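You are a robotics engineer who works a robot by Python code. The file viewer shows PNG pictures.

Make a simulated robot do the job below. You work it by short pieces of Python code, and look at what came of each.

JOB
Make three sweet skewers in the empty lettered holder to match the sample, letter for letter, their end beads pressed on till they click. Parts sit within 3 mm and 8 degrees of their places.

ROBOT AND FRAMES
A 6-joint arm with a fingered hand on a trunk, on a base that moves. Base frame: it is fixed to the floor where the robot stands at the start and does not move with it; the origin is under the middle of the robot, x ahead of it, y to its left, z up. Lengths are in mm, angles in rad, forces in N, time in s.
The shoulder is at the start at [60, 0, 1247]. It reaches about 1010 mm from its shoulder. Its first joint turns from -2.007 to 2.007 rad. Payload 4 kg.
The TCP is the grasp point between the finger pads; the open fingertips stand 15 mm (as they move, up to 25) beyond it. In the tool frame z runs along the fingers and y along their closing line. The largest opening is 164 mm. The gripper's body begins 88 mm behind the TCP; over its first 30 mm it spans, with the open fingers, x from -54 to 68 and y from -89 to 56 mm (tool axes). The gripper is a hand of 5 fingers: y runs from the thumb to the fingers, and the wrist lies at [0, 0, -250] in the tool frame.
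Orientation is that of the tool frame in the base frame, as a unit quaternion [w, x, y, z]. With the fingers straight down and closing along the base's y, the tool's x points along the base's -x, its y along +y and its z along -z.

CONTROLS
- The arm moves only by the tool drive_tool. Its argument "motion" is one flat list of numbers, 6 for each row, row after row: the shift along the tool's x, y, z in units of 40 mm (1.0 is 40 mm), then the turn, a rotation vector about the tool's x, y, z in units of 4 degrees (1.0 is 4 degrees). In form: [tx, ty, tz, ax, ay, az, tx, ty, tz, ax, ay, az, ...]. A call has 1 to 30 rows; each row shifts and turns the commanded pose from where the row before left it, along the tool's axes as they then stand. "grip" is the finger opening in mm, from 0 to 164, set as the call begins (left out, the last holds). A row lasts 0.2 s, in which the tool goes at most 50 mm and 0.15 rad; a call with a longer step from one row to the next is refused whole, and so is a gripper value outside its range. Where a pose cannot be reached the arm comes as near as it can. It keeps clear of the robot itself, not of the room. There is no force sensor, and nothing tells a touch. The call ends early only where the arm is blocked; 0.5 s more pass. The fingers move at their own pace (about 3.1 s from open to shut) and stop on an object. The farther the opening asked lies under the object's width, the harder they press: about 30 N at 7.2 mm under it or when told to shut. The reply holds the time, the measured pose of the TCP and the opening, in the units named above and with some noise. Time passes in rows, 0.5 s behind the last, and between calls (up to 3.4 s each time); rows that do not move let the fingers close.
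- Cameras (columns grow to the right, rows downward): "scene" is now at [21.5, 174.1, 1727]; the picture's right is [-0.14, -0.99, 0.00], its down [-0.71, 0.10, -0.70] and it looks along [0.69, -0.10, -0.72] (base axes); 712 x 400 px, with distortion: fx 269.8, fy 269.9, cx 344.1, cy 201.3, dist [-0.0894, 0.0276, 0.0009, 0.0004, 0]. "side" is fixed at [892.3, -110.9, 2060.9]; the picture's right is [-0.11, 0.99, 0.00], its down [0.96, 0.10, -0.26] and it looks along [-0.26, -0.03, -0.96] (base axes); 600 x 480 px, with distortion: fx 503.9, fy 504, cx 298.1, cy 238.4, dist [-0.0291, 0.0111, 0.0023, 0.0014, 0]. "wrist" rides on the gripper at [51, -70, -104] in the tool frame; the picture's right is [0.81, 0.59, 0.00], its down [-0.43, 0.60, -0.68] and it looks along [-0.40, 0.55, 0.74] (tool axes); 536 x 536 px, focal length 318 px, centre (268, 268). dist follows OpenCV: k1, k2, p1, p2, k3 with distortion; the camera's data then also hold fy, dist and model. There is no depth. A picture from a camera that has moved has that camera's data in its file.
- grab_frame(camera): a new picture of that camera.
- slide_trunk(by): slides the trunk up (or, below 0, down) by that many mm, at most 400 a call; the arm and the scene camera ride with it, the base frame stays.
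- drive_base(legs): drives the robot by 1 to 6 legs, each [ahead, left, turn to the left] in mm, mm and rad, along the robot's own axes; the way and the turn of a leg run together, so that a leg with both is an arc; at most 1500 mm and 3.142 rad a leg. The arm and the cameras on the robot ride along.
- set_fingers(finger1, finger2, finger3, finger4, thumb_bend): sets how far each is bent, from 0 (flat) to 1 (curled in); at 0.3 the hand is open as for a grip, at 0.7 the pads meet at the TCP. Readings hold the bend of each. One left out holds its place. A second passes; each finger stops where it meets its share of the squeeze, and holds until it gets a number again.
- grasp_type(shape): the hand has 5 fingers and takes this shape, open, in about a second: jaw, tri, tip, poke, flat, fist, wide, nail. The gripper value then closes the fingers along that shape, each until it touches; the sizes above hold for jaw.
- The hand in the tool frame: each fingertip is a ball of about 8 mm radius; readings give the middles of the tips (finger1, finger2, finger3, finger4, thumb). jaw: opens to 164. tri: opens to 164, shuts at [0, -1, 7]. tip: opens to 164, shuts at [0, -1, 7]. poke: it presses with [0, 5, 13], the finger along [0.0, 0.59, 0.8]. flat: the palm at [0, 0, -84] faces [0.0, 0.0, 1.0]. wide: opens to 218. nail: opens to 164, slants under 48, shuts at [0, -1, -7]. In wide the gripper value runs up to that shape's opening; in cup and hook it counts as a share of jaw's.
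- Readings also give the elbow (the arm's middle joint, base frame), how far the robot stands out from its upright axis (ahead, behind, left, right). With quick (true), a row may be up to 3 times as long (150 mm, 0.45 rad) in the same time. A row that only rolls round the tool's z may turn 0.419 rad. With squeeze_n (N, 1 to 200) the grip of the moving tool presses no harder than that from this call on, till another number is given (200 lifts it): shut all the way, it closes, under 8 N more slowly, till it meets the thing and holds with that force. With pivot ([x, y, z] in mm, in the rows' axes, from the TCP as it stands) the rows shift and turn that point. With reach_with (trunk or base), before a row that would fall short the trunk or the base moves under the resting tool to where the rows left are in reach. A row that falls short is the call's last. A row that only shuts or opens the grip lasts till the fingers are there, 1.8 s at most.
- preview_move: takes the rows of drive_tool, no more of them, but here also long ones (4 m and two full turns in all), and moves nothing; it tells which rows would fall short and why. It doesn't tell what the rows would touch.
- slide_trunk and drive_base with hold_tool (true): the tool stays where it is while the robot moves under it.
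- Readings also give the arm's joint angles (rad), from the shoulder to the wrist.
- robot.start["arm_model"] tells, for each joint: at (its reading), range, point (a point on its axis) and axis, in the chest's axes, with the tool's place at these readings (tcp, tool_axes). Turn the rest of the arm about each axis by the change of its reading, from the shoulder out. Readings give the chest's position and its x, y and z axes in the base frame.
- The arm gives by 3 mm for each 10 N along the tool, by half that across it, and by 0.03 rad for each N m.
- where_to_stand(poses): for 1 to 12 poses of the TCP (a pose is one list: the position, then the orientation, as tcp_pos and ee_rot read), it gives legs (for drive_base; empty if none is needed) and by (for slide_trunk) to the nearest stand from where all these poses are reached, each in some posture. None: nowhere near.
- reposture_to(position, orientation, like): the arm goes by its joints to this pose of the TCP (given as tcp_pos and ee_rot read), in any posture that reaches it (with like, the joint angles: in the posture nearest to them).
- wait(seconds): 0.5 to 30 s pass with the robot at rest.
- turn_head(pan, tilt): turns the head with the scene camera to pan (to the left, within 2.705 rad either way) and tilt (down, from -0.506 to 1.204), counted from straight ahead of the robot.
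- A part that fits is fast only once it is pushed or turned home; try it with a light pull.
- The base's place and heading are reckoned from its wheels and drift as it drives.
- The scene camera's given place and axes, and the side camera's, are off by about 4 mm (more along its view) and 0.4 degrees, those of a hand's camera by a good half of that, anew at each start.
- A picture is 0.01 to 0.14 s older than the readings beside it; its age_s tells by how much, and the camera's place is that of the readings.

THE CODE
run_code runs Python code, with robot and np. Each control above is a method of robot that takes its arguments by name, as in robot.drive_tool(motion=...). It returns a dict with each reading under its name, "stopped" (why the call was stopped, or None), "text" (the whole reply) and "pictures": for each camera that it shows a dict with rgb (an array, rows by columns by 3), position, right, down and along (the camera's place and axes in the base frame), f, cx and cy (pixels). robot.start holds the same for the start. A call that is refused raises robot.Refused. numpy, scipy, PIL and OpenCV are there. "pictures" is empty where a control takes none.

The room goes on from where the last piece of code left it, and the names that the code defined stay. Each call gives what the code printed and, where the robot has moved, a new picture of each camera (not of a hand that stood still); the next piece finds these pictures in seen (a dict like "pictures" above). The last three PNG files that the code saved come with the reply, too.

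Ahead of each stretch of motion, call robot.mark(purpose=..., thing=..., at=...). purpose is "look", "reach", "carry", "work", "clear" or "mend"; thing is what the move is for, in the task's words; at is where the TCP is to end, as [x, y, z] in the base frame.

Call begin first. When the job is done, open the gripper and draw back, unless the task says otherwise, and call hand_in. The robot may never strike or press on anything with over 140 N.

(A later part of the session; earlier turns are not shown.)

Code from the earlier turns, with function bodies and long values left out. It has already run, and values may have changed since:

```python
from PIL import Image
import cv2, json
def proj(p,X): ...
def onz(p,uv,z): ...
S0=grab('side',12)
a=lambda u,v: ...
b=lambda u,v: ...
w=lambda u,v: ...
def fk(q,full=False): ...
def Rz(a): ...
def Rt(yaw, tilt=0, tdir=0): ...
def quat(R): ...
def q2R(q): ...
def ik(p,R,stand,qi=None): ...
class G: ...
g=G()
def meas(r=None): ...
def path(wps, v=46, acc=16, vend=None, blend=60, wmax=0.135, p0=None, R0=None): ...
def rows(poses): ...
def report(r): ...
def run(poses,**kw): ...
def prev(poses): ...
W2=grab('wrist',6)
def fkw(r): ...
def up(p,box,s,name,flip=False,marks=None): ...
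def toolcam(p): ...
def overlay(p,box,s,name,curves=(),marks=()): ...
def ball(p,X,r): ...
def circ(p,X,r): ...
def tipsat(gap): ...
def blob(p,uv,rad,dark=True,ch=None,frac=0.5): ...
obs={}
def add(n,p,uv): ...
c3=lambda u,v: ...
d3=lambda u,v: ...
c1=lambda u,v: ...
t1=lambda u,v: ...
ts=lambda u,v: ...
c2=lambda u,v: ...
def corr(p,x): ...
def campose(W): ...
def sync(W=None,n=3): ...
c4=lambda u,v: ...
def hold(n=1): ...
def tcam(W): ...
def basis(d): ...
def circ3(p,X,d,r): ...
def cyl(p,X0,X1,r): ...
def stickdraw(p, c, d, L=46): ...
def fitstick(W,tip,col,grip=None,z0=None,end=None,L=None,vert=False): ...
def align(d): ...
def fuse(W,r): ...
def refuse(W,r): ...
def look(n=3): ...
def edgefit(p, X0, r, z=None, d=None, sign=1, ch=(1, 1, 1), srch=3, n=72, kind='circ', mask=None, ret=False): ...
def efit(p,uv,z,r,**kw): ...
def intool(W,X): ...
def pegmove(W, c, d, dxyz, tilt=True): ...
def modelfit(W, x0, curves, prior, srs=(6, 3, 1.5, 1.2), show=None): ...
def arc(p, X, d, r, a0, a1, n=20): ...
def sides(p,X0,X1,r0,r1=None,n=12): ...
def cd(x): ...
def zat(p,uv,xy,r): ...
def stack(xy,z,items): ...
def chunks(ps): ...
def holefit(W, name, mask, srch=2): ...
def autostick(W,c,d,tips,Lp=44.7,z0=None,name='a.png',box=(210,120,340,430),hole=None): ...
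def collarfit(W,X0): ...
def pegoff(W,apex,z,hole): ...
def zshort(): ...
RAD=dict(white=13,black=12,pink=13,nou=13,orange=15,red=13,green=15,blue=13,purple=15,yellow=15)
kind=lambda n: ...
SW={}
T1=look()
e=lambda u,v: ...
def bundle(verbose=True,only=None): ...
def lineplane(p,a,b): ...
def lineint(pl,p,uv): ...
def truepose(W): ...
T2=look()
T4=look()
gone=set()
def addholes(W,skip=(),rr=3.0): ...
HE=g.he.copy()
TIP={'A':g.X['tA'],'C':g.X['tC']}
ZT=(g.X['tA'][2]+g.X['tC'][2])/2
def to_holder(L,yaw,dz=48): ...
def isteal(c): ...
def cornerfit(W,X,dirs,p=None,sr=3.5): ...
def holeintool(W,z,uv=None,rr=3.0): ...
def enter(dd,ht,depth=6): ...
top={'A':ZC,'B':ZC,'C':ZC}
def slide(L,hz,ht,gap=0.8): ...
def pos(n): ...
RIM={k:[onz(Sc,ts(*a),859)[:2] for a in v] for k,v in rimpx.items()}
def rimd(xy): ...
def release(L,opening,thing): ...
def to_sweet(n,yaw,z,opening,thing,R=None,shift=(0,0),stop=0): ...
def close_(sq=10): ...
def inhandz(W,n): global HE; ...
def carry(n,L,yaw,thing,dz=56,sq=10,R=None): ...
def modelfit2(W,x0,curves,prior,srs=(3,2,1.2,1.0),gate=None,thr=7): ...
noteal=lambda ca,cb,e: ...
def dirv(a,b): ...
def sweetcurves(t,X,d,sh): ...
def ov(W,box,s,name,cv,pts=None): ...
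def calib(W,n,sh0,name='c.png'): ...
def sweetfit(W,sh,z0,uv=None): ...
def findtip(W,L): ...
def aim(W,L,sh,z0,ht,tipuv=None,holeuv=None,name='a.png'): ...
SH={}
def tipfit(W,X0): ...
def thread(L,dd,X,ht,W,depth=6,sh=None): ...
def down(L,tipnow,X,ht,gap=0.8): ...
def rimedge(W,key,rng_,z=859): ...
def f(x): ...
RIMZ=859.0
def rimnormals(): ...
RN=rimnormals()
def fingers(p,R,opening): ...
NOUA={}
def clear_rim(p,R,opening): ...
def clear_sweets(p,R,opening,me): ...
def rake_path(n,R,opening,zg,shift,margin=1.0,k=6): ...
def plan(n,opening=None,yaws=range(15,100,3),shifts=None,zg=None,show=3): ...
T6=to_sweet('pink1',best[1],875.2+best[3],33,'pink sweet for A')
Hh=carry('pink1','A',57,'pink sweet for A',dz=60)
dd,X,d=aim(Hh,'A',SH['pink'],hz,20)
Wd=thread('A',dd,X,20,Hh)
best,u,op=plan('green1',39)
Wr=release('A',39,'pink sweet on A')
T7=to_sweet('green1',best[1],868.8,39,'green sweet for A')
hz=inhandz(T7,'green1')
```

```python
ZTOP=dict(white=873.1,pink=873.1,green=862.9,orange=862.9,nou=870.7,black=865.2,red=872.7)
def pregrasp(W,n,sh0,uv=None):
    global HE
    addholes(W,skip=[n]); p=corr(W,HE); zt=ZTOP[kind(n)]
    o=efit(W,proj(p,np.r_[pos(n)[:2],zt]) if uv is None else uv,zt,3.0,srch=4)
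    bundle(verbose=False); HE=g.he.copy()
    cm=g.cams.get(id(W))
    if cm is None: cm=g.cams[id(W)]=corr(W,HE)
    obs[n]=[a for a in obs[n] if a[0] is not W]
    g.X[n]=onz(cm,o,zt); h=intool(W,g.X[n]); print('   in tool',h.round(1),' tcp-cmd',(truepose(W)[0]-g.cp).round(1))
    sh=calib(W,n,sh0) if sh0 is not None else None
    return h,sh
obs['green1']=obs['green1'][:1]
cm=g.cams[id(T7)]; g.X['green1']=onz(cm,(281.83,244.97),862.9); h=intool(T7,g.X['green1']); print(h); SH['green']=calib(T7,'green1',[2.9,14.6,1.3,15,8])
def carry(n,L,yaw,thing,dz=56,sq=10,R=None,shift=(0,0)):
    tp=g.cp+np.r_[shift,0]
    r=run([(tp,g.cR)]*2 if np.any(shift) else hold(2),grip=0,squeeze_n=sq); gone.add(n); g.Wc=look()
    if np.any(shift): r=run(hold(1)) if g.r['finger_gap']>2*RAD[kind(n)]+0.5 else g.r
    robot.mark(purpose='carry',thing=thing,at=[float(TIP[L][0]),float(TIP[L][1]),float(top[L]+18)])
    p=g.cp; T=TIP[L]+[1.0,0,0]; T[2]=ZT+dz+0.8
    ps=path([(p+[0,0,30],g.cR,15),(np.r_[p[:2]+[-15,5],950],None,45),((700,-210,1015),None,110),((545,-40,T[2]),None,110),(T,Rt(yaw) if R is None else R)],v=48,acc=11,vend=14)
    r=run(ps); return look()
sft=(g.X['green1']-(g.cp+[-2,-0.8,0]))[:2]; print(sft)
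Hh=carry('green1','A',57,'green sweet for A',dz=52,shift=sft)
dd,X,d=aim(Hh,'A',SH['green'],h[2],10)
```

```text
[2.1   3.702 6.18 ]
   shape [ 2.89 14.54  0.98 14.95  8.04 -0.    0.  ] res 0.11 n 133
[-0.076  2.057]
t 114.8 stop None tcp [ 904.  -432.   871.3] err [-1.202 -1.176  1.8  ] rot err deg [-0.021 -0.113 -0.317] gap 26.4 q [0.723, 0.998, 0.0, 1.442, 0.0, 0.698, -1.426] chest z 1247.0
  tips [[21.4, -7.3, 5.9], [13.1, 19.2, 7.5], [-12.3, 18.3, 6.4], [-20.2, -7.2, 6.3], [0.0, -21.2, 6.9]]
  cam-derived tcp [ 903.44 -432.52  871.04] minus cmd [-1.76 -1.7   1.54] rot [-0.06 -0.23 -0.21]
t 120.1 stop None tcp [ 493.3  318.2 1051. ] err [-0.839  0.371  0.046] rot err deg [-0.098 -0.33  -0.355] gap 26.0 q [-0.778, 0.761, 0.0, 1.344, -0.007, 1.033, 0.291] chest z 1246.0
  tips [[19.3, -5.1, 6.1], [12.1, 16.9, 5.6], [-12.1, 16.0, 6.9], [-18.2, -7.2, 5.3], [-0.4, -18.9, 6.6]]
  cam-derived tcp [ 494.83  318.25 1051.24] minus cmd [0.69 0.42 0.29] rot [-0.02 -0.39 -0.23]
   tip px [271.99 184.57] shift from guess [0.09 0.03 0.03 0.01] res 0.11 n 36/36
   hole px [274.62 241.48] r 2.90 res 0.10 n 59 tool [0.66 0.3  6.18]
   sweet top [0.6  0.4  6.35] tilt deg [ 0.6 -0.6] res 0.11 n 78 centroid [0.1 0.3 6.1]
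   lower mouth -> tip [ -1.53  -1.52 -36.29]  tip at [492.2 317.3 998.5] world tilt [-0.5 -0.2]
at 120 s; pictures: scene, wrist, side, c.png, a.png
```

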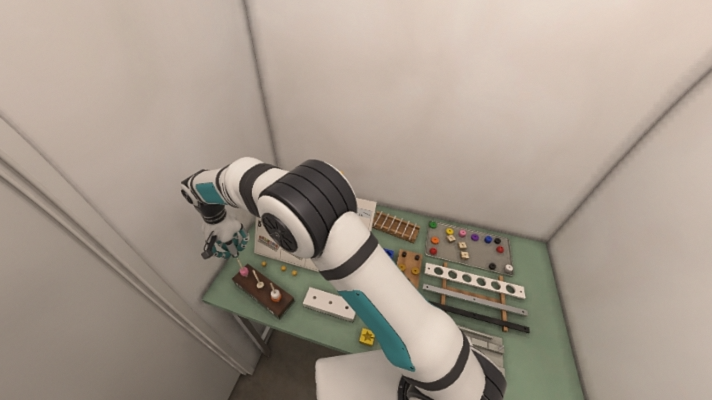

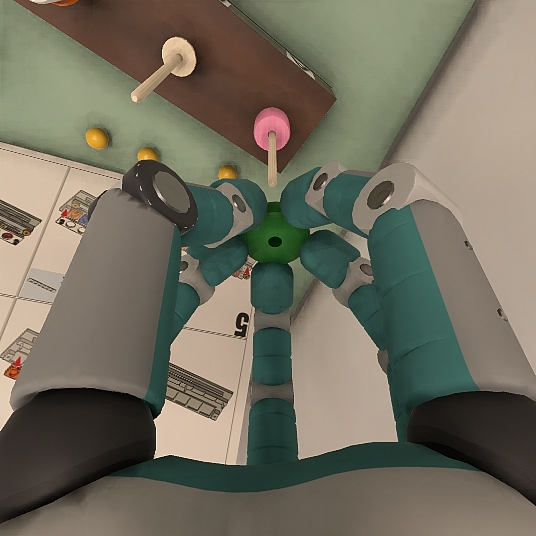

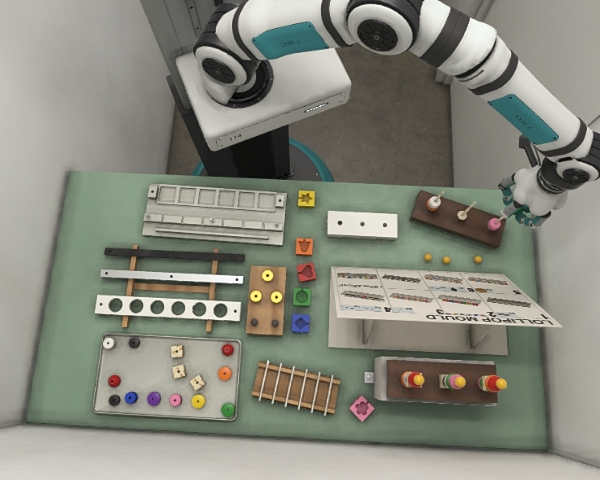

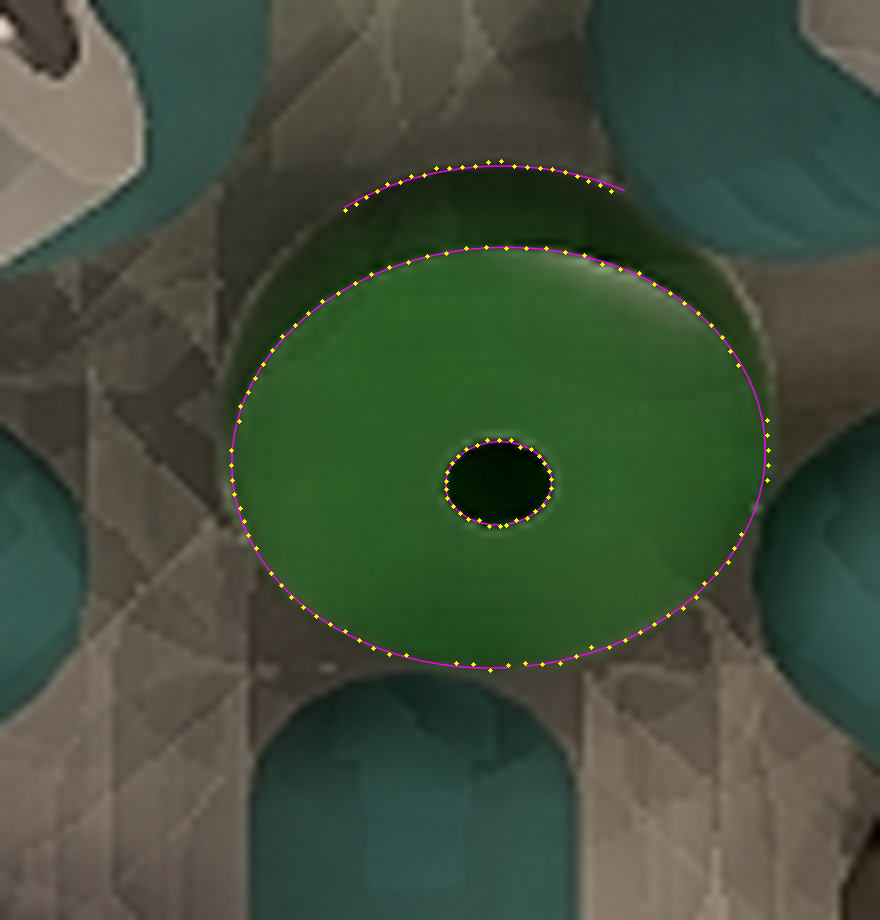

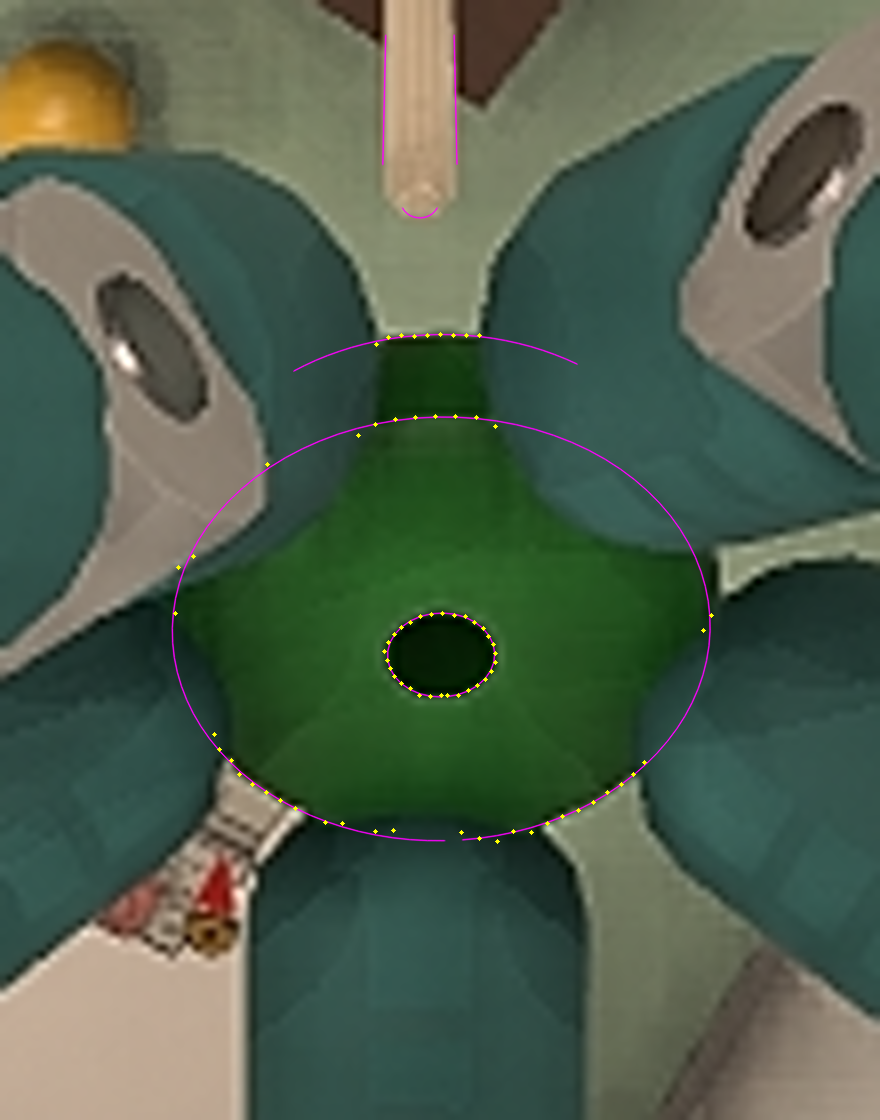

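```python
Wd=thread('A',dd,X,10,Hh); assert Wd is not None
best,u,op=plan('black1',33,shifts=[11,13])
OFFT=np.array([-1.6,-2.2,-0.3])
Wr=release('A',38,'green sweet on A')
Rb=Rt(39); rp=rake_path('black1',Rb,33,868.8,12*u); print(np.array(rp).round(1))
T8=to_sweet('black1',39,rp[0][2],33,'black sweet for C')
h,SH['black']=pregrasp(T8,'black1',[2.9,11.5,1.0,12,10.5]); up(Wr,(170,90,380,300),4,'b.png')
```

```text
t 121.8 stop None tcp [ 492.4  315.3 1007.8] err [-0.211 -1.01  -0.867] rot err deg [ 0.012 -0.362 -0.355] gap 25.9 q [-0.78, 0.815, 0.0, 1.368, -0.005, 0.955, 0.293] chest z 1246.0
  tips [[19.3, -5.1, 6.1], [12.1, 16.9, 5.6], [-12.1, 16.0, 6.9], [-18.4, -5.5, 6.3], [-0.4, -18.9, 6.6]]
  cam-derived tcp [ 493.22  315.29 1007.86] minus cmd [ 0.6  -1.02 -0.81] rot [-0.08 -0.43 -0.27]
   hole px [274.62 241.64] r 2.87 res 0.09 n 53 tool [0.53 0.48 6.35]
   short by -0.8, sweet shifted 0.1
t 123.4 stop None tcp [493.7 317.4 943. ] err [0.758 0.676 0.145] rot err deg [ 0.012 -0.362 -0.355] gap 25.9 q [-0.78, 0.927, 0.0, 1.351, -0.007, 0.859, 0.293] chest z 1246.0
  tips [[19.3, -5.1, 6.1], [12.1, 16.9, 5.6], [-12.1, 16.0, 6.9], [-18.4, -5.5, 6.3], [-0.4, -18.9, 6.6]]
  cam-derived tcp [494.02 315.22 942.2 ] minus cmd [ 1.08 -1.5  -0.65] rot [-0.05 -0.44 -0.22]
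   seated; short by -0.3
black1 ['n'] 33 [(39, 11, 0.0, 8.3, 'white1'), (48, 13, 0.0, 10.7, 'white1'), (45, 13, 0.0, 9.8, 'white1')]
t 125.9 stop None tcp [ 493.2  317.3 1034.2] err [0.258 0.576 0.2  ] rot err deg [ 0.09  -0.505 -0.355] gap 39.0 q [-0.78, 0.778, 0.0, 1.361, -0.005, 0.997, 0.293] chest z 1245.9
  tips [[24.7, -8.8, 5.7], [15.7, 21.7, 5.9], [-15.5, 22.5, 7.1], [-24.8, -7.9, 5.7], [0.3, -26.8, 5.4]]
  cam-derived tcp [ 493.18  316.45 1033.64] minus cmd [ 0.24 -0.28 -0.36] rot [ 0.13 -0.4  -0.29]
[[ 857.5 -497.   875. ]
 [ 859.9 -496.8  875. ]
 [ 862.3 -496.7  874.6]
 [ 864.7 -496.6  873.6]
 [ 867.1 -496.4  871. ]
 [ 869.5 -496.3  868.8]]
t 131.4 stop None tcp [ 857.2 -496.6  875.5] err [-1.941 -1.815  0.15 ] rot err deg [ 0.     0.    -0.286] gap 32.5 q [0.848, 0.937, 0.0, 1.553, 0.002, 0.651, -1.026] chest z 1247.0
  tips [[23.2, -6.4, 6.9], [13.6, 19.8, 7.3], [-14.2, 20.1, 5.7], [-22.6, -8.2, 6.7], [0.0, -24.1, 6.7]]
  cam-derived tcp [ 858.67 -497.75  875.92] minus cmd [-0.47 -2.97  0.57] rot [ 0.04 -0.01 -0.24]
   holes ['nou1', 'red2', 'black2', 'purple']
   efit [274.5  235.02] r 3.01 res 0.10 n 59
   in tool [ 0.9 -0.  10.2]  tcp-cmd [-1.  -2.7 -0. ]
   shape [ 2.92 11.65  0.38 11.99 11.45  0.02  0.03] res 0.13 n 126
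at 131 s; pictures: scene, wrist, side, c.png, b.png
```

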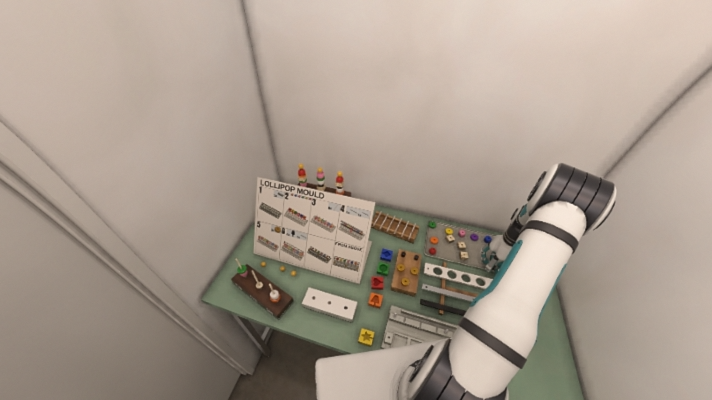

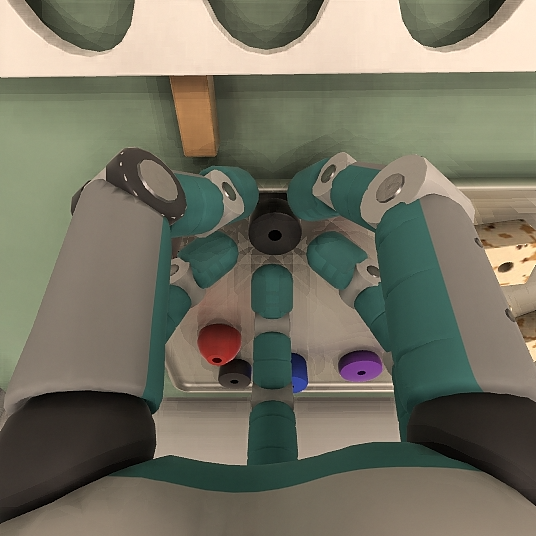

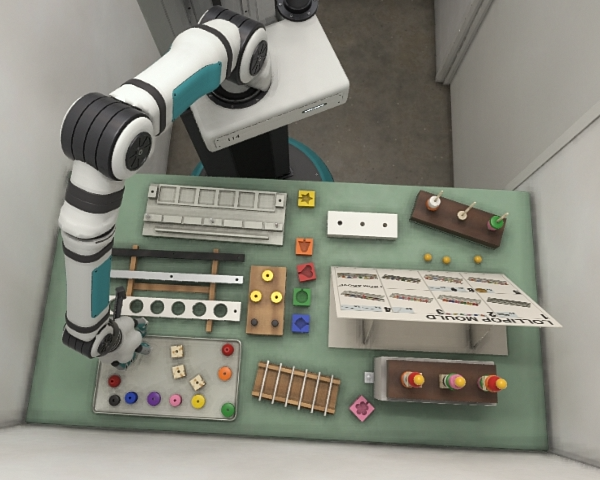

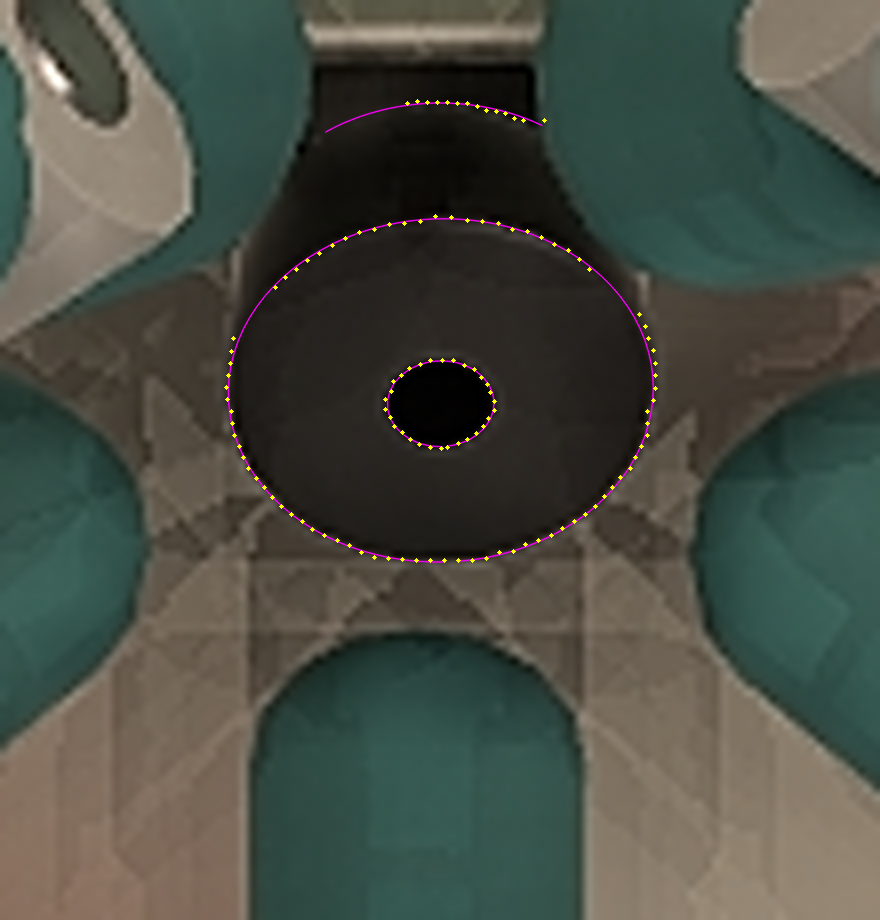

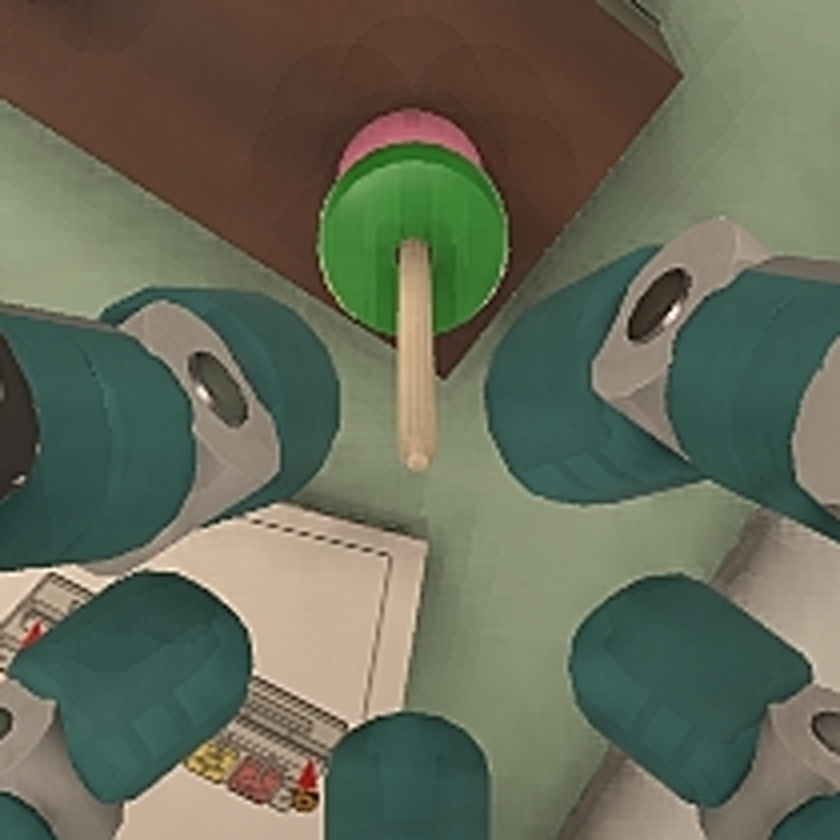

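```python
def rake(rp,zadd=0.5):
    p0=g.cp.copy(); r=run([(p0+(q-rp[0])+[0,0,zadd*(i/(len(rp)-2))],g.cR) for i,q in enumerate(rp[1:])]); return look()
robot.mark(purpose='reach',thing='black sweet for C, drawn clear of the rim',at=rp[-1].tolist())
T9=rake(rp)
gone.add('black1'); addholes(T9); up(T9,(170,150,380,330),5,'a.png')
hb,_=holeintool(T9,g.p[2]-865.2,uv=None)
```

```text
t 132.7 stop None tcp [ 869.6 -496.8  870.4] err [-1.522 -2.696  0.8  ] rot err deg [ 0.049  0.103 -0.183] gap 32.9 q [0.84, 0.97, 0.0, 1.503, 0.0, 0.668, -1.018] chest z 1246.9
  tips [[23.5, -6.7, 6.1], [14.1, 19.4, 5.9], [-14.2, 20.1, 5.7], [-22.4, -7.5, 5.6], [0.0, -24.1, 6.7]]
  cam-derived tcp [ 869.97 -496.38  870.26] minus cmd [-1.15 -2.28  0.66] rot [-0.04  0.09 -0.16]
   holes ['red2', 'black2', 'purple']
   hole px [273.15 231.85] r 2.96 res 0.08 n 59 tool [ 3.5  -4.81  5.13]
at 133 s; pictures: scene, wrist, side, a.png
```

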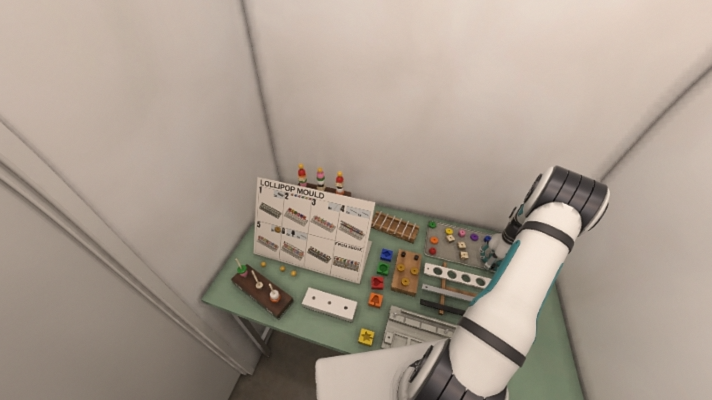

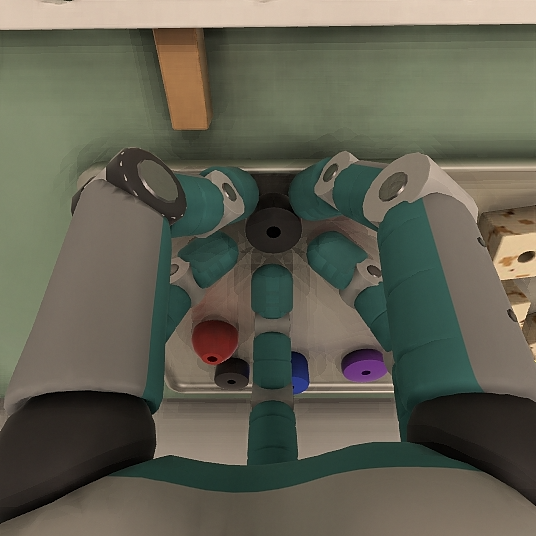

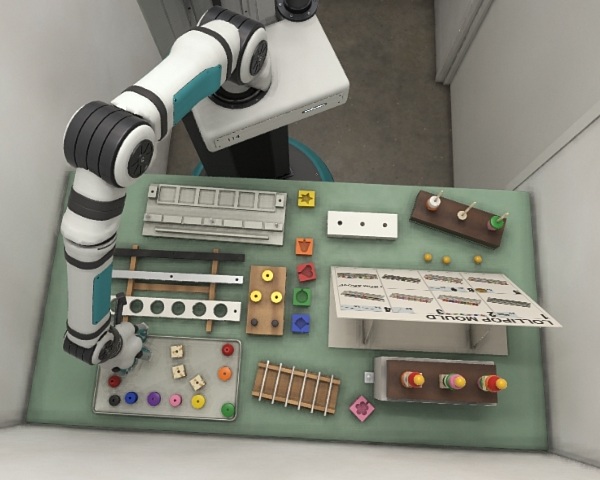

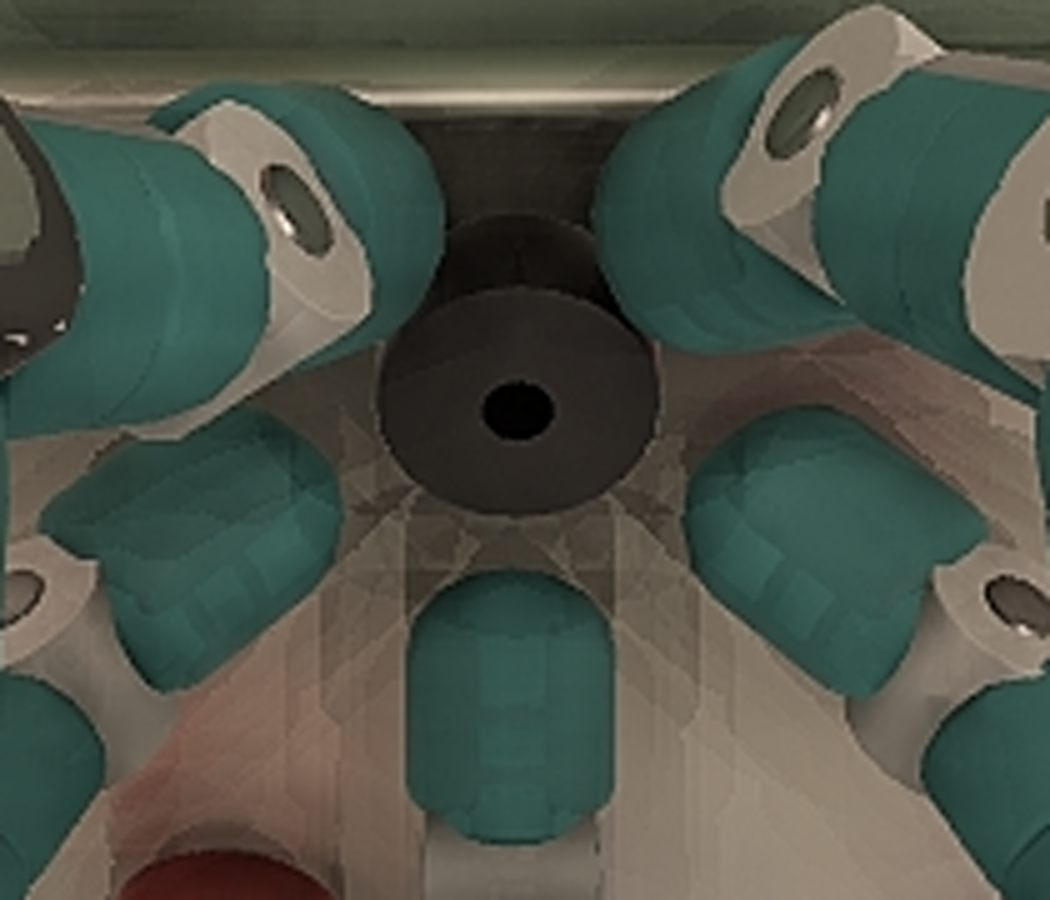

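```python
TIP['C'][:2]=[459.3,173.3]
Hh=carry('black1','C',57,'black sweet for C',dz=56)
up(g.Wc,(200,170,350,320),5,'b.png')
dd,X,d=aim(Hh,'C',SH['black'],5.0,12.2)
```

```text
t 133.6 stop None tcp [ 869.7 -495.5  871.3] err [-1.422 -1.396  1.7  ] rot err deg [ 0.     0.    -0.183] gap 18.0 q [0.84, 0.969, 0.0, 1.503, 0.0, 0.668, -1.018] chest z 1246.9
  tips [[18.1, -5.3, 8.3], [11.0, 15.7, 7.1], [-11.0, 15.3, 7.0], [-16.9, -5.1, 7.9], [-0.3, -19.3, 7.0]]
  cam-derived tcp [ 870.05 -496.61  870.9 ] minus cmd [-1.07 -2.51  1.3 ] rot [-0.02  0.   -0.27]
t 138.4 stop None tcp [ 458.9  173.3 1053.1] err [-1.4    0.    -1.854] rot err deg [ 0.012 -0.362 -0.102] gap 19.9 q [-0.763, 0.398, 0.0, 1.939, -0.007, 0.799, 0.274] chest z 1246.3
  tips [[17.7, -6.0, 6.4], [11.2, 14.0, 5.6], [-9.5, 14.3, 6.1], [-15.8, -5.3, 6.3], [0.4, -16.9, 5.7]]
  cam-derived tcp [ 459.17  174.11 1055.  ] minus cmd [-1.13  0.81  0.05] rot [ 0.12 -0.38 -0.16]
   tip px [270.06 180.63] shift from guess [-0.43 -0.13  0.02 -0.  ] res 0.10 n 35/36
   hole px [274.49 244.54] r 2.93 res 0.10 n 59 tool [0.15 0.92 5.  ]
   sweet top [0.24 0.79 4.76] tilt deg [-0.7  1. ] res 0.16 n 77 centroid [0.8 0.  6. ]
   lower mouth -> tip [ -2.48  -2.81 -38.98]  tip at [457.1 171.8 998.1] world tilt [1.5 0.5]
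at 138 s; pictures: scene, wrist, side, b.png, a.png
```

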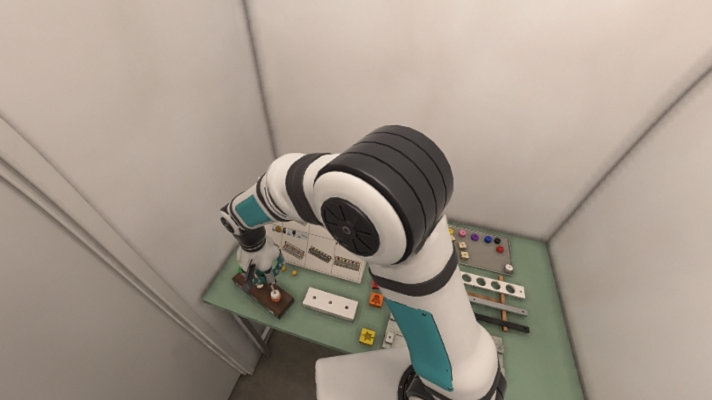

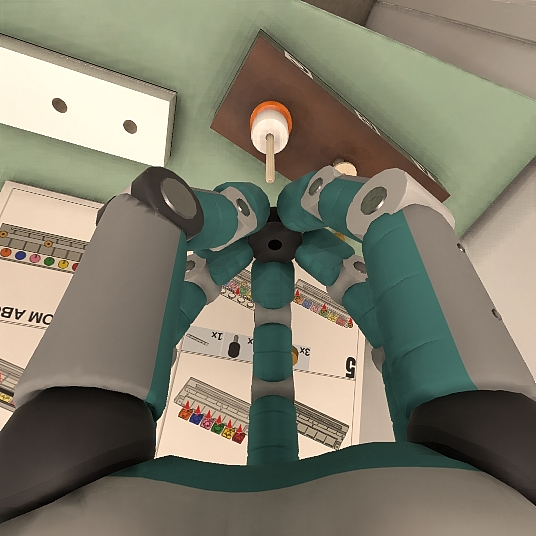

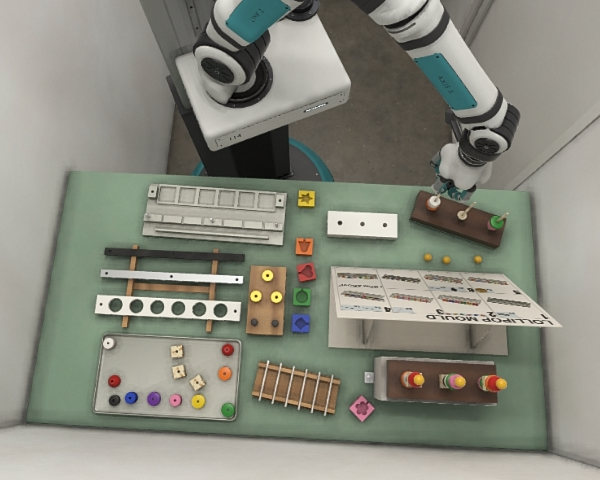

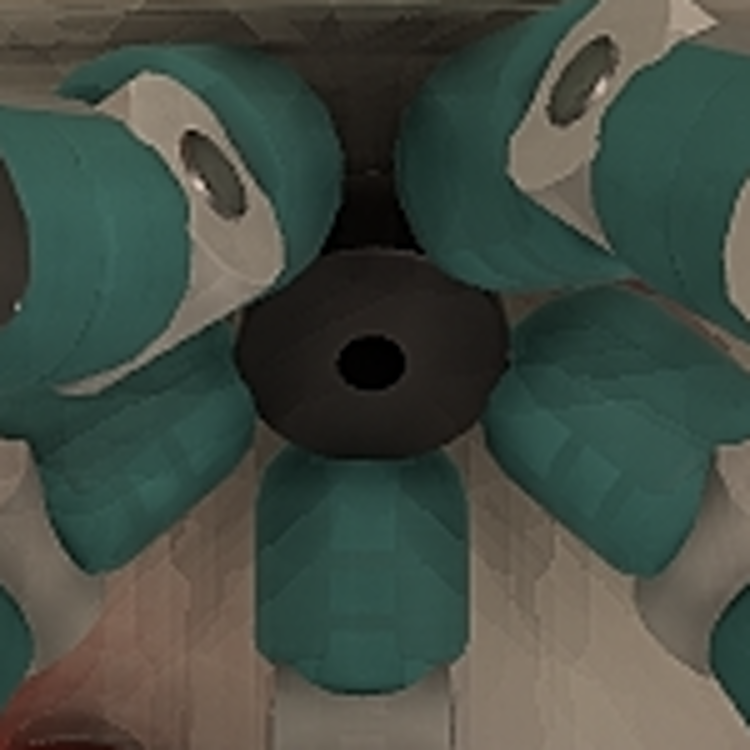

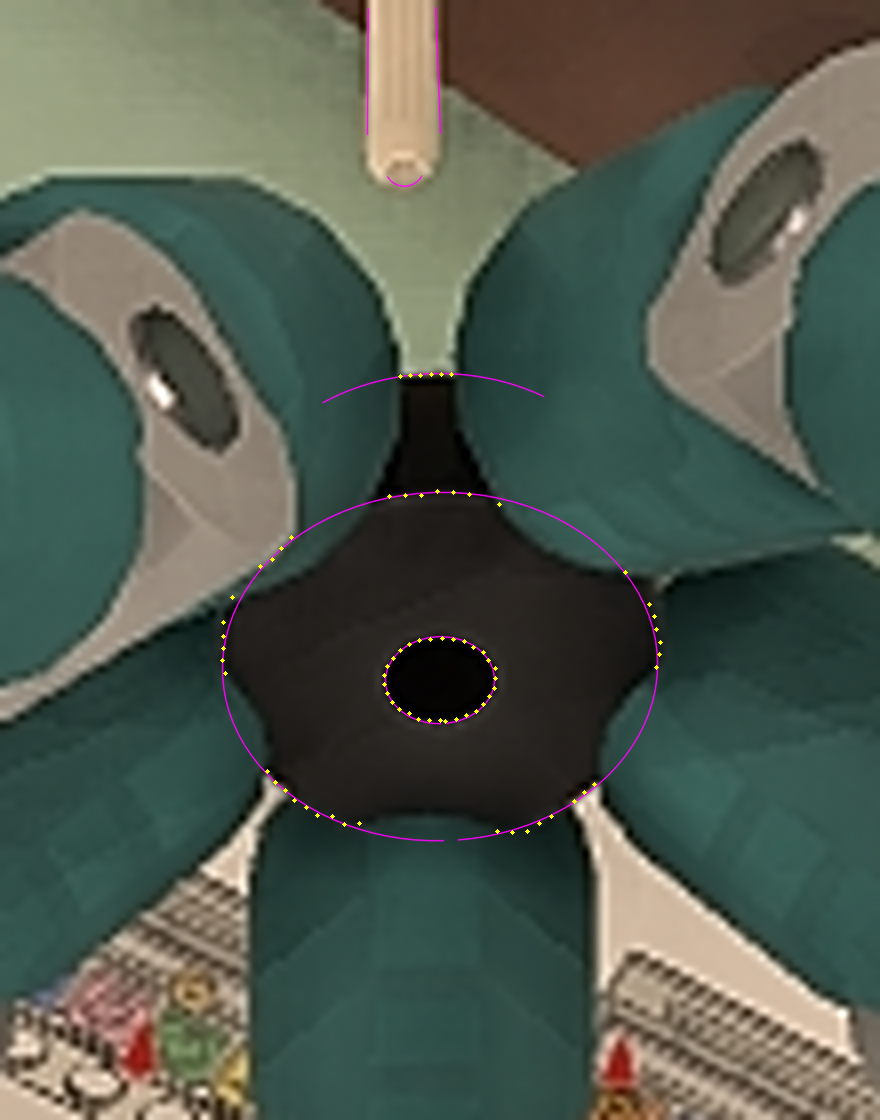

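```python
Wd=thread('C',dd,X,12.2,Hh); assert Wd is not None
def sq(X,ang,a,R=np.eye(3)):
    return np.array([X+R@(Rz(np.radians(ang)+k*np.pi/2)@[a,a,0]) for k in range(5)])
def sqcurves(p,X,ang,a,n=14,R=np.eye(3),m=0.1):
    c_=sq(X,ang,a,R); return [proj(p,np.linspace(c_[k]*(1-m)+c_[k+1]*m,c_[k]*m+c_[k+1]*(1-m),n)) for k in range(4)]
for n,cs in [('nou1',[(773,187),(877,179),(883,291),(781,298)]),('nou2',[(791,375),(891,352),(915,458),(815,482)]),('nou3',[(1024,445),(1083,526),(1000,590),(941,512)])]:
    Q=np.array([onz(g.cams[id(S0)],ts(*c_),870.5) for c_ in cs]); E=np.diff(np.r_[Q,Q[:1]],axis=0)
    an=np.degrees(np.angle(np.mean(np.exp(4j*np.arctan2(E[:,1],E[:,0]))))/4); NOUA[n]=an; print(n,an,np.linalg.norm(E,axis=1))
for n,W in [('nou1',T1),('nou1',T4),('nou3',T1)]:
    p=g.cams[id(W)]; cv=lambda x:sqcurves(p,g.X[n]+[x[2],x[3],0],x[0],x[1])
    x,res,pts=modelfit2(W,[NOUA[n],12.5,0,0],cv,lambda x:x[2:]/0.5,gate=noteal); print(n,x,res,len(pts))
def rect(W,X,e1,e2,w,h,s=8):
    p=g.cams[id(W)]; uu,vv=np.meshgrid(np.arange(-w/2,w/2,1/s),np.arange(-h/2,h/2,1/s)); Q=X+uu[...,None]*e1+vv[...,None]*e2
    q=proj(p,Q.reshape(-1,3)).reshape(uu.shape+(2,)).astype(np.float32); im=cv2.remap(W['rgb'],q[...,0],q[...,1],cv2.INTER_CUBIC).astype(float); return np.clip(im*200/np.percentile(im,85),0,255).astype(np.uint8)
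tiles=[]
dn=np.array([0,0,-1.])
for W,xy,zc,angs in [(W2,g.X['sB'][:2],1026,(183.3,273.3)),(W2,g.X['sC'][:2],1069,(183.3,273.3)),(W2,g.X['sA'][:2],1056,(183.3,273.3)),(T2,g.X['nou3'][:2],862,(NOUA['nou3']+90,NOUA['nou3']+180)),(T2,g.X['nou1'][:2],862,(NOUA['nou1']+90,NOUA['nou1']+180)),(T9,g.X['nou1'][:2],862,(NOUA['nou1']+180,NOUA['nou1']+270))]:
    if id(W) not in g.cams: g.cams[id(W)]=corr(W,HE)
    col=[]
    for an in angs:
        nv=Rz(np.radians(an))@[1,0,0]; col.append(rect(W,np.r_[xy,zc]+12.5*nv,np.cross([0,0,1],nv),dn,30,24))
    tiles.append(np.vstack(col))
Image.fromarray(np.hstack(tiles)).save('c.png')
```

```text
t 139.9 stop None tcp [ 457.6  171.2 1008. ] err [-0.216  0.712 -1.975] rot err deg [ 0.122 -0.395 -0.245] gap 19.9 q [-0.763, 0.476, 0.0, 1.96, -0.005, 0.698, 0.274] chest z 1246.3
  tips [[17.7, -6.0, 6.4], [11.2, 14.0, 5.6], [-9.5, 14.3, 6.1], [-15.1, -5.0, 5.5], [0.4, -16.9, 5.7]]
  cam-derived tcp [ 457.04  170.42 1008.92] minus cmd [-0.78 -0.07 -1.05] rot [-0.   -0.37 -0.14]
   hole px [274.49 244.52] r 2.92 res 0.10 n 59 tool [0.27 0.75 4.76]
   short by -1.5, sweet shifted 0.0
t 141.4 stop None tcp [457.7 170.6 951.6] err [-0.823 -0.328 -1.859] rot err deg [ 0.122 -0.395 -0.245] gap 20.1 q [-0.763, 0.593, 0.0, 1.953, -0.007, 0.586, 0.276] chest z 1246.3
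  tips [[16.3, -5.0, 5.6], [11.2, 14.0, 5.6], [-9.4, 12.6, 6.2], [-16.2, -5.3, 6.6], [0.4, -16.9, 5.7]]
  cam-derived tcp [456.74 171.71 953.74] minus cmd [-1.78  0.78  0.28] rot [ 0.16 -0.32 -0.13]
   seated; short by -0.8
nou1 11.933960170518226 [26.842 28.262 26.162 28.08 ]
nou2 20.96416424877756 [25.899 27.164 25.791 27.387]
nou3 -44.83007206488929 [25.342 25.527 24.677 26.064]
nou1 [12.234 12.755 -0.019 -0.061] 0.1340613002640824 55
nou1 [12.583 12.726 -0.068 -0.068] 0.1870042811178356 47
nou3 [-48.365  12.816   0.007  -0.005] 0.15131743145387794 43
at 141 s; pictures: scene, wrist, side, b.png, c.png
```

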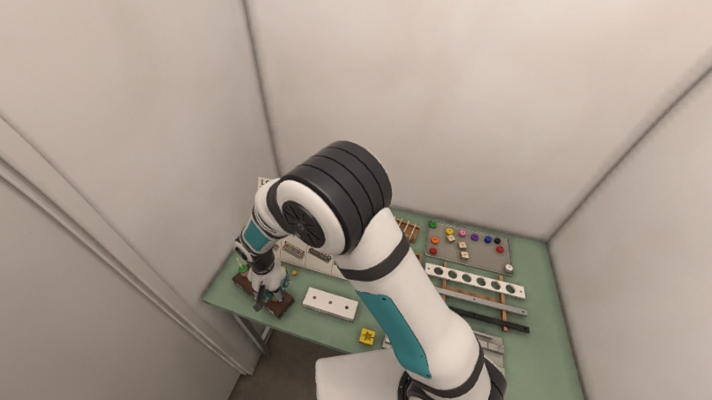

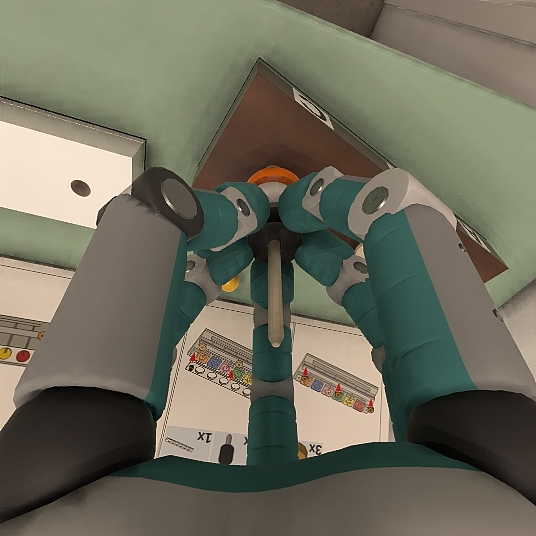

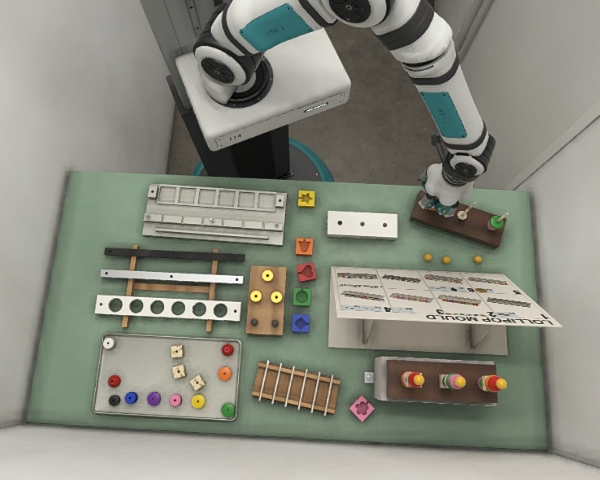

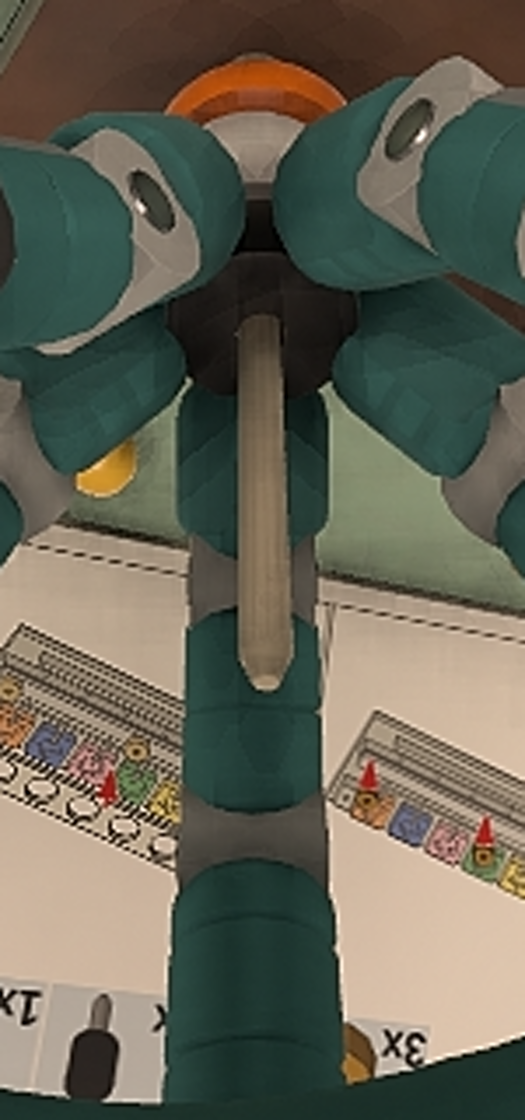

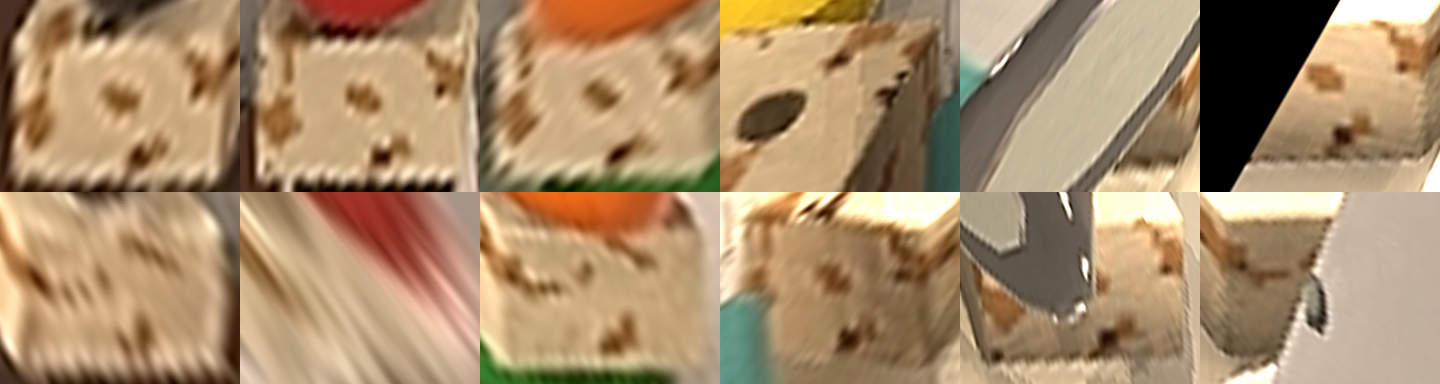

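```python
NOUA.update(nou1=12.4,nou3=-48.3,nou2=21.0-90)
def hdist(n,xy):
    X=pos(n)
    if kind(n)!='nou': return max(np.linalg.norm(xy-X[:2])-RAD[kind(n)],0)
    q=np.abs(Rz(-np.radians(NOUA[n]))[:2,:2]@(xy-X[:2]))-12.8; return np.linalg.norm(np.maximum(q,0))
def clear_sweets(p,R,opening,me):
    m=(1e9,None)
    for n in SW:
        if n==me or n in gone: continue
        X=pos(n)
        if np.linalg.norm(X[:2]-p[:2])>90: continue
        for c_,rad in fingers(p,R,opening):
            v=np.hypot(hdist(n,c_[:2]),max(c_[2]-X[2],0))-rad
            if v<m[0]: m=(round(float(v),1),n)
    return m
for n in ('nou1','nou2','nou3'):
    print(n)
    for yaw in range(21,96,6):
        R=Rt(yaw); p=np.r_[pos(n)[:2],872.0]
        print('  ',yaw,'rim %.1f'%clear_rim(p,R,42),clear_sweets(p,R,42,n),'self %.1f'%min(hdist(n,c_[:2])-8 for c_,_ in fingers(p,R,42)[::3]))
```

```text
nou1
   21 rim -0.3 (-1.7, 'nou2') self 2.9
   27 rim 0.4 (-4.1, 'nou2') self 3.1
   33 rim 1.4 (-5.1, 'nou2') self 3.2
   39 rim 2.7 (-5.5, 'nou2') self 2.9
   45 rim 1.5 (-5.5, 'nou2') self 3.1
   51 rim 0.5 (-5.5, 'nou2') self 3.2
   57 rim -0.2 (-5.5, 'nou2') self 2.9
   63 rim -0.7 (-5.5, 'nou2') self 3.1
   69 rim -0.9 (-5.5, 'nou2') self 3.2
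   75 rim -1.0 (-5.5, 'nou2') self 2.9
   81 rim -0.9 (-4.3, 'nou2') self 3.1
   87 rim -0.7 (-1.7, 'nou2') self 3.2
   93 rim -0.3 (-1.7, 'nou2') self 2.9
nou2
   21 rim 36.7 (-5.6, 'nou3') self 3.5
   27 rim 37.9 (-5.5, 'nou1') self 3.0
   33 rim 39.4 (-5.4, 'nou1') self 3.0
   39 rim 41.3 (-4.9, 'nou1') self 3.5
   45 rim 39.5 (-3.9, 'nou1') self 3.0
   51 rim 38.0 (-1.7, 'nou1') self 3.0
   57 rim 36.7 (-1.3, 'nou1') self 3.5
   63 rim 35.9 (-4.0, 'nou1') self 3.0
   69 rim 35.3 (-5.4, 'nou1') self 3.0
   75 rim 35.2 (-5.5, 'nou1') self 3.5
   81 rim 35.3 (-5.6, 'nou1') self 3.0
   87 rim 35.8 (-5.6, 'nou1') self 3.0
   93 rim 36.7 (-5.6, 'nou3') self 3.5
nou3
   21 rim 35.6 (-3.6, 'yellow') self 3.2
   27 rim 34.7 (-5.5, 'yellow') self 3.1
   33 rim 34.2 (-5.9, 'yellow') self 2.9
   39 rim 34.0 (-5.9, 'yellow') self 3.2
   45 rim 34.1 (-5.9, 'yellow') self 3.1
   51 rim 34.6 (-5.9, 'yellow') self 2.9
   57 rim 35.5 (-5.9, 'yellow') self 3.2
   63 rim 36.6 (-6.7, 'nou2') self 3.1
   69 rim 38.2 (-5.7, 'nou2') self 2.9
   75 rim 40.0 (-4.7, 'nou2') self 3.2
   81 rim 38.4 (-2.7, 'nou2') self 3.1
   87 rim 36.8 (-1.1, 'yellow') self 2.9
   93 rim 35.6 (-3.6, 'yellow') self 3.2
at 141 s; pictures: none, as the robot has not moved
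```

```python
def optgrasp(n,z,yaws,openings,rngxy=4,show=4):
    X=pos(n); res=[]; oth=[m for m in SW if m!=n and m not in gone and np.linalg.norm(pos(m)[:2]-X[:2])<80]; PP={m:pos(m) for m in oth+[n]}
    def hd(m,Q):
        if kind(m)!='nou': return np.linalg.norm(Q[...,:2]-PP[m][:2],axis=-1)-RAD[kind(m)]
        q=np.abs((Q[...,:2]-PP[m][:2])@Rz(np.radians(NOUA[m]))[:2,:2])-12.8; return np.linalg.norm(np.maximum(q,0),axis=-1)
    gx=np.arange(-rngxy,rngxy+.1,1.); D=np.array([[a,b,0] for a in gx for b in gx])
    for yaw in yaws:
        for op in openings:
            F=fingers(np.r_[X[:2],z],Rt(yaw),op); Cc=np.array([f_[0] for f_ in F]); rad=np.array([f_[1] for f_ in F]); Q=Cc[None]+D[:,None]
            me=(hd(n,Q[:,::3])-8).min(1); nb=np.full(len(D),9.)
            for m in oth: nb=np.minimum(nb,(np.hypot(np.maximum(hd(m,Q),0),np.maximum(Q[...,2]-PP[m][2],0))-rad).min(1))
            d_=np.min([(Q[...,:2]-RIM[k][0])@RN[k] for k in RIM],0); rm=(np.hypot(np.maximum(np.maximum(d_-2.5,-1.5-d_),0),np.maximum(Q[...,2]-RIMZ,0))-rad).min(1)
            sc=np.minimum(np.minimum(me-1,nb),rm+0.5)-0.05*np.linalg.norm(D,axis=1); i=sc.argmax(); res.append((round(float(sc[i]),1),yaw,op,D[i,:2].tolist(),'self %.1f nb %.1f rim %.1f'%(me[i],nb[i],rm[i])))
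    res.sort(key=lambda t:-t[0])
    for t in res[:show]: print(n,t)
    return res[0]
for n in ('nou1','nou2','nou3'): optgrasp(n,873,range(18,100,2),(38,40,42,44))
```

```text
nou1 (0.5, 86, 40, [-1.0, 3.0], 'self 2.0 nb 0.6 rim 0.2')
nou1 (0.5, 88, 40, [-1.0, 1.0], 'self 2.1 nb 0.5 rim 0.2')
nou1 (0.4, 20, 42, [-1.0, -1.0], 'self 1.5 nb 0.5 rim -0.0')
nou1 (0.4, 92, 42, [-1.0, -1.0], 'self 1.5 nb 0.5 rim -0.0')
nou2 (0.7, 54, 42, [1.0, 0.0], 'self 2.2 nb 0.7 rim 38.7')
nou2 (0.7, 56, 42, [1.0, 1.0], 'self 2.2 nb 0.8 rim 38.4')
nou2 (0.7, 60, 44, [-1.0, 4.0], 'self 2.2 nb 0.9 rim 35.5')
nou2 (0.5, 54, 40, [0.0, 0.0], 'self 2.2 nb 0.5 rim 38.7')
nou3 (1.1, 86, 38, [2.0, -3.0], 'self 2.2 nb 1.3 rim 37.6')
nou3 (1.0, 18, 38, [0.0, -4.0], 'self 2.9 nb 1.2 rim 38.4')
nou3 (1.0, 90, 38, [0.0, -4.0], 'self 2.9 nb 1.2 rim 38.4')
nou3 (0.9, 88, 38, [1.0, -4.0], 'self 2.3 nb 1.1 rim 38.0')
at 141 s; pictures: none, as the robot has not moved
```

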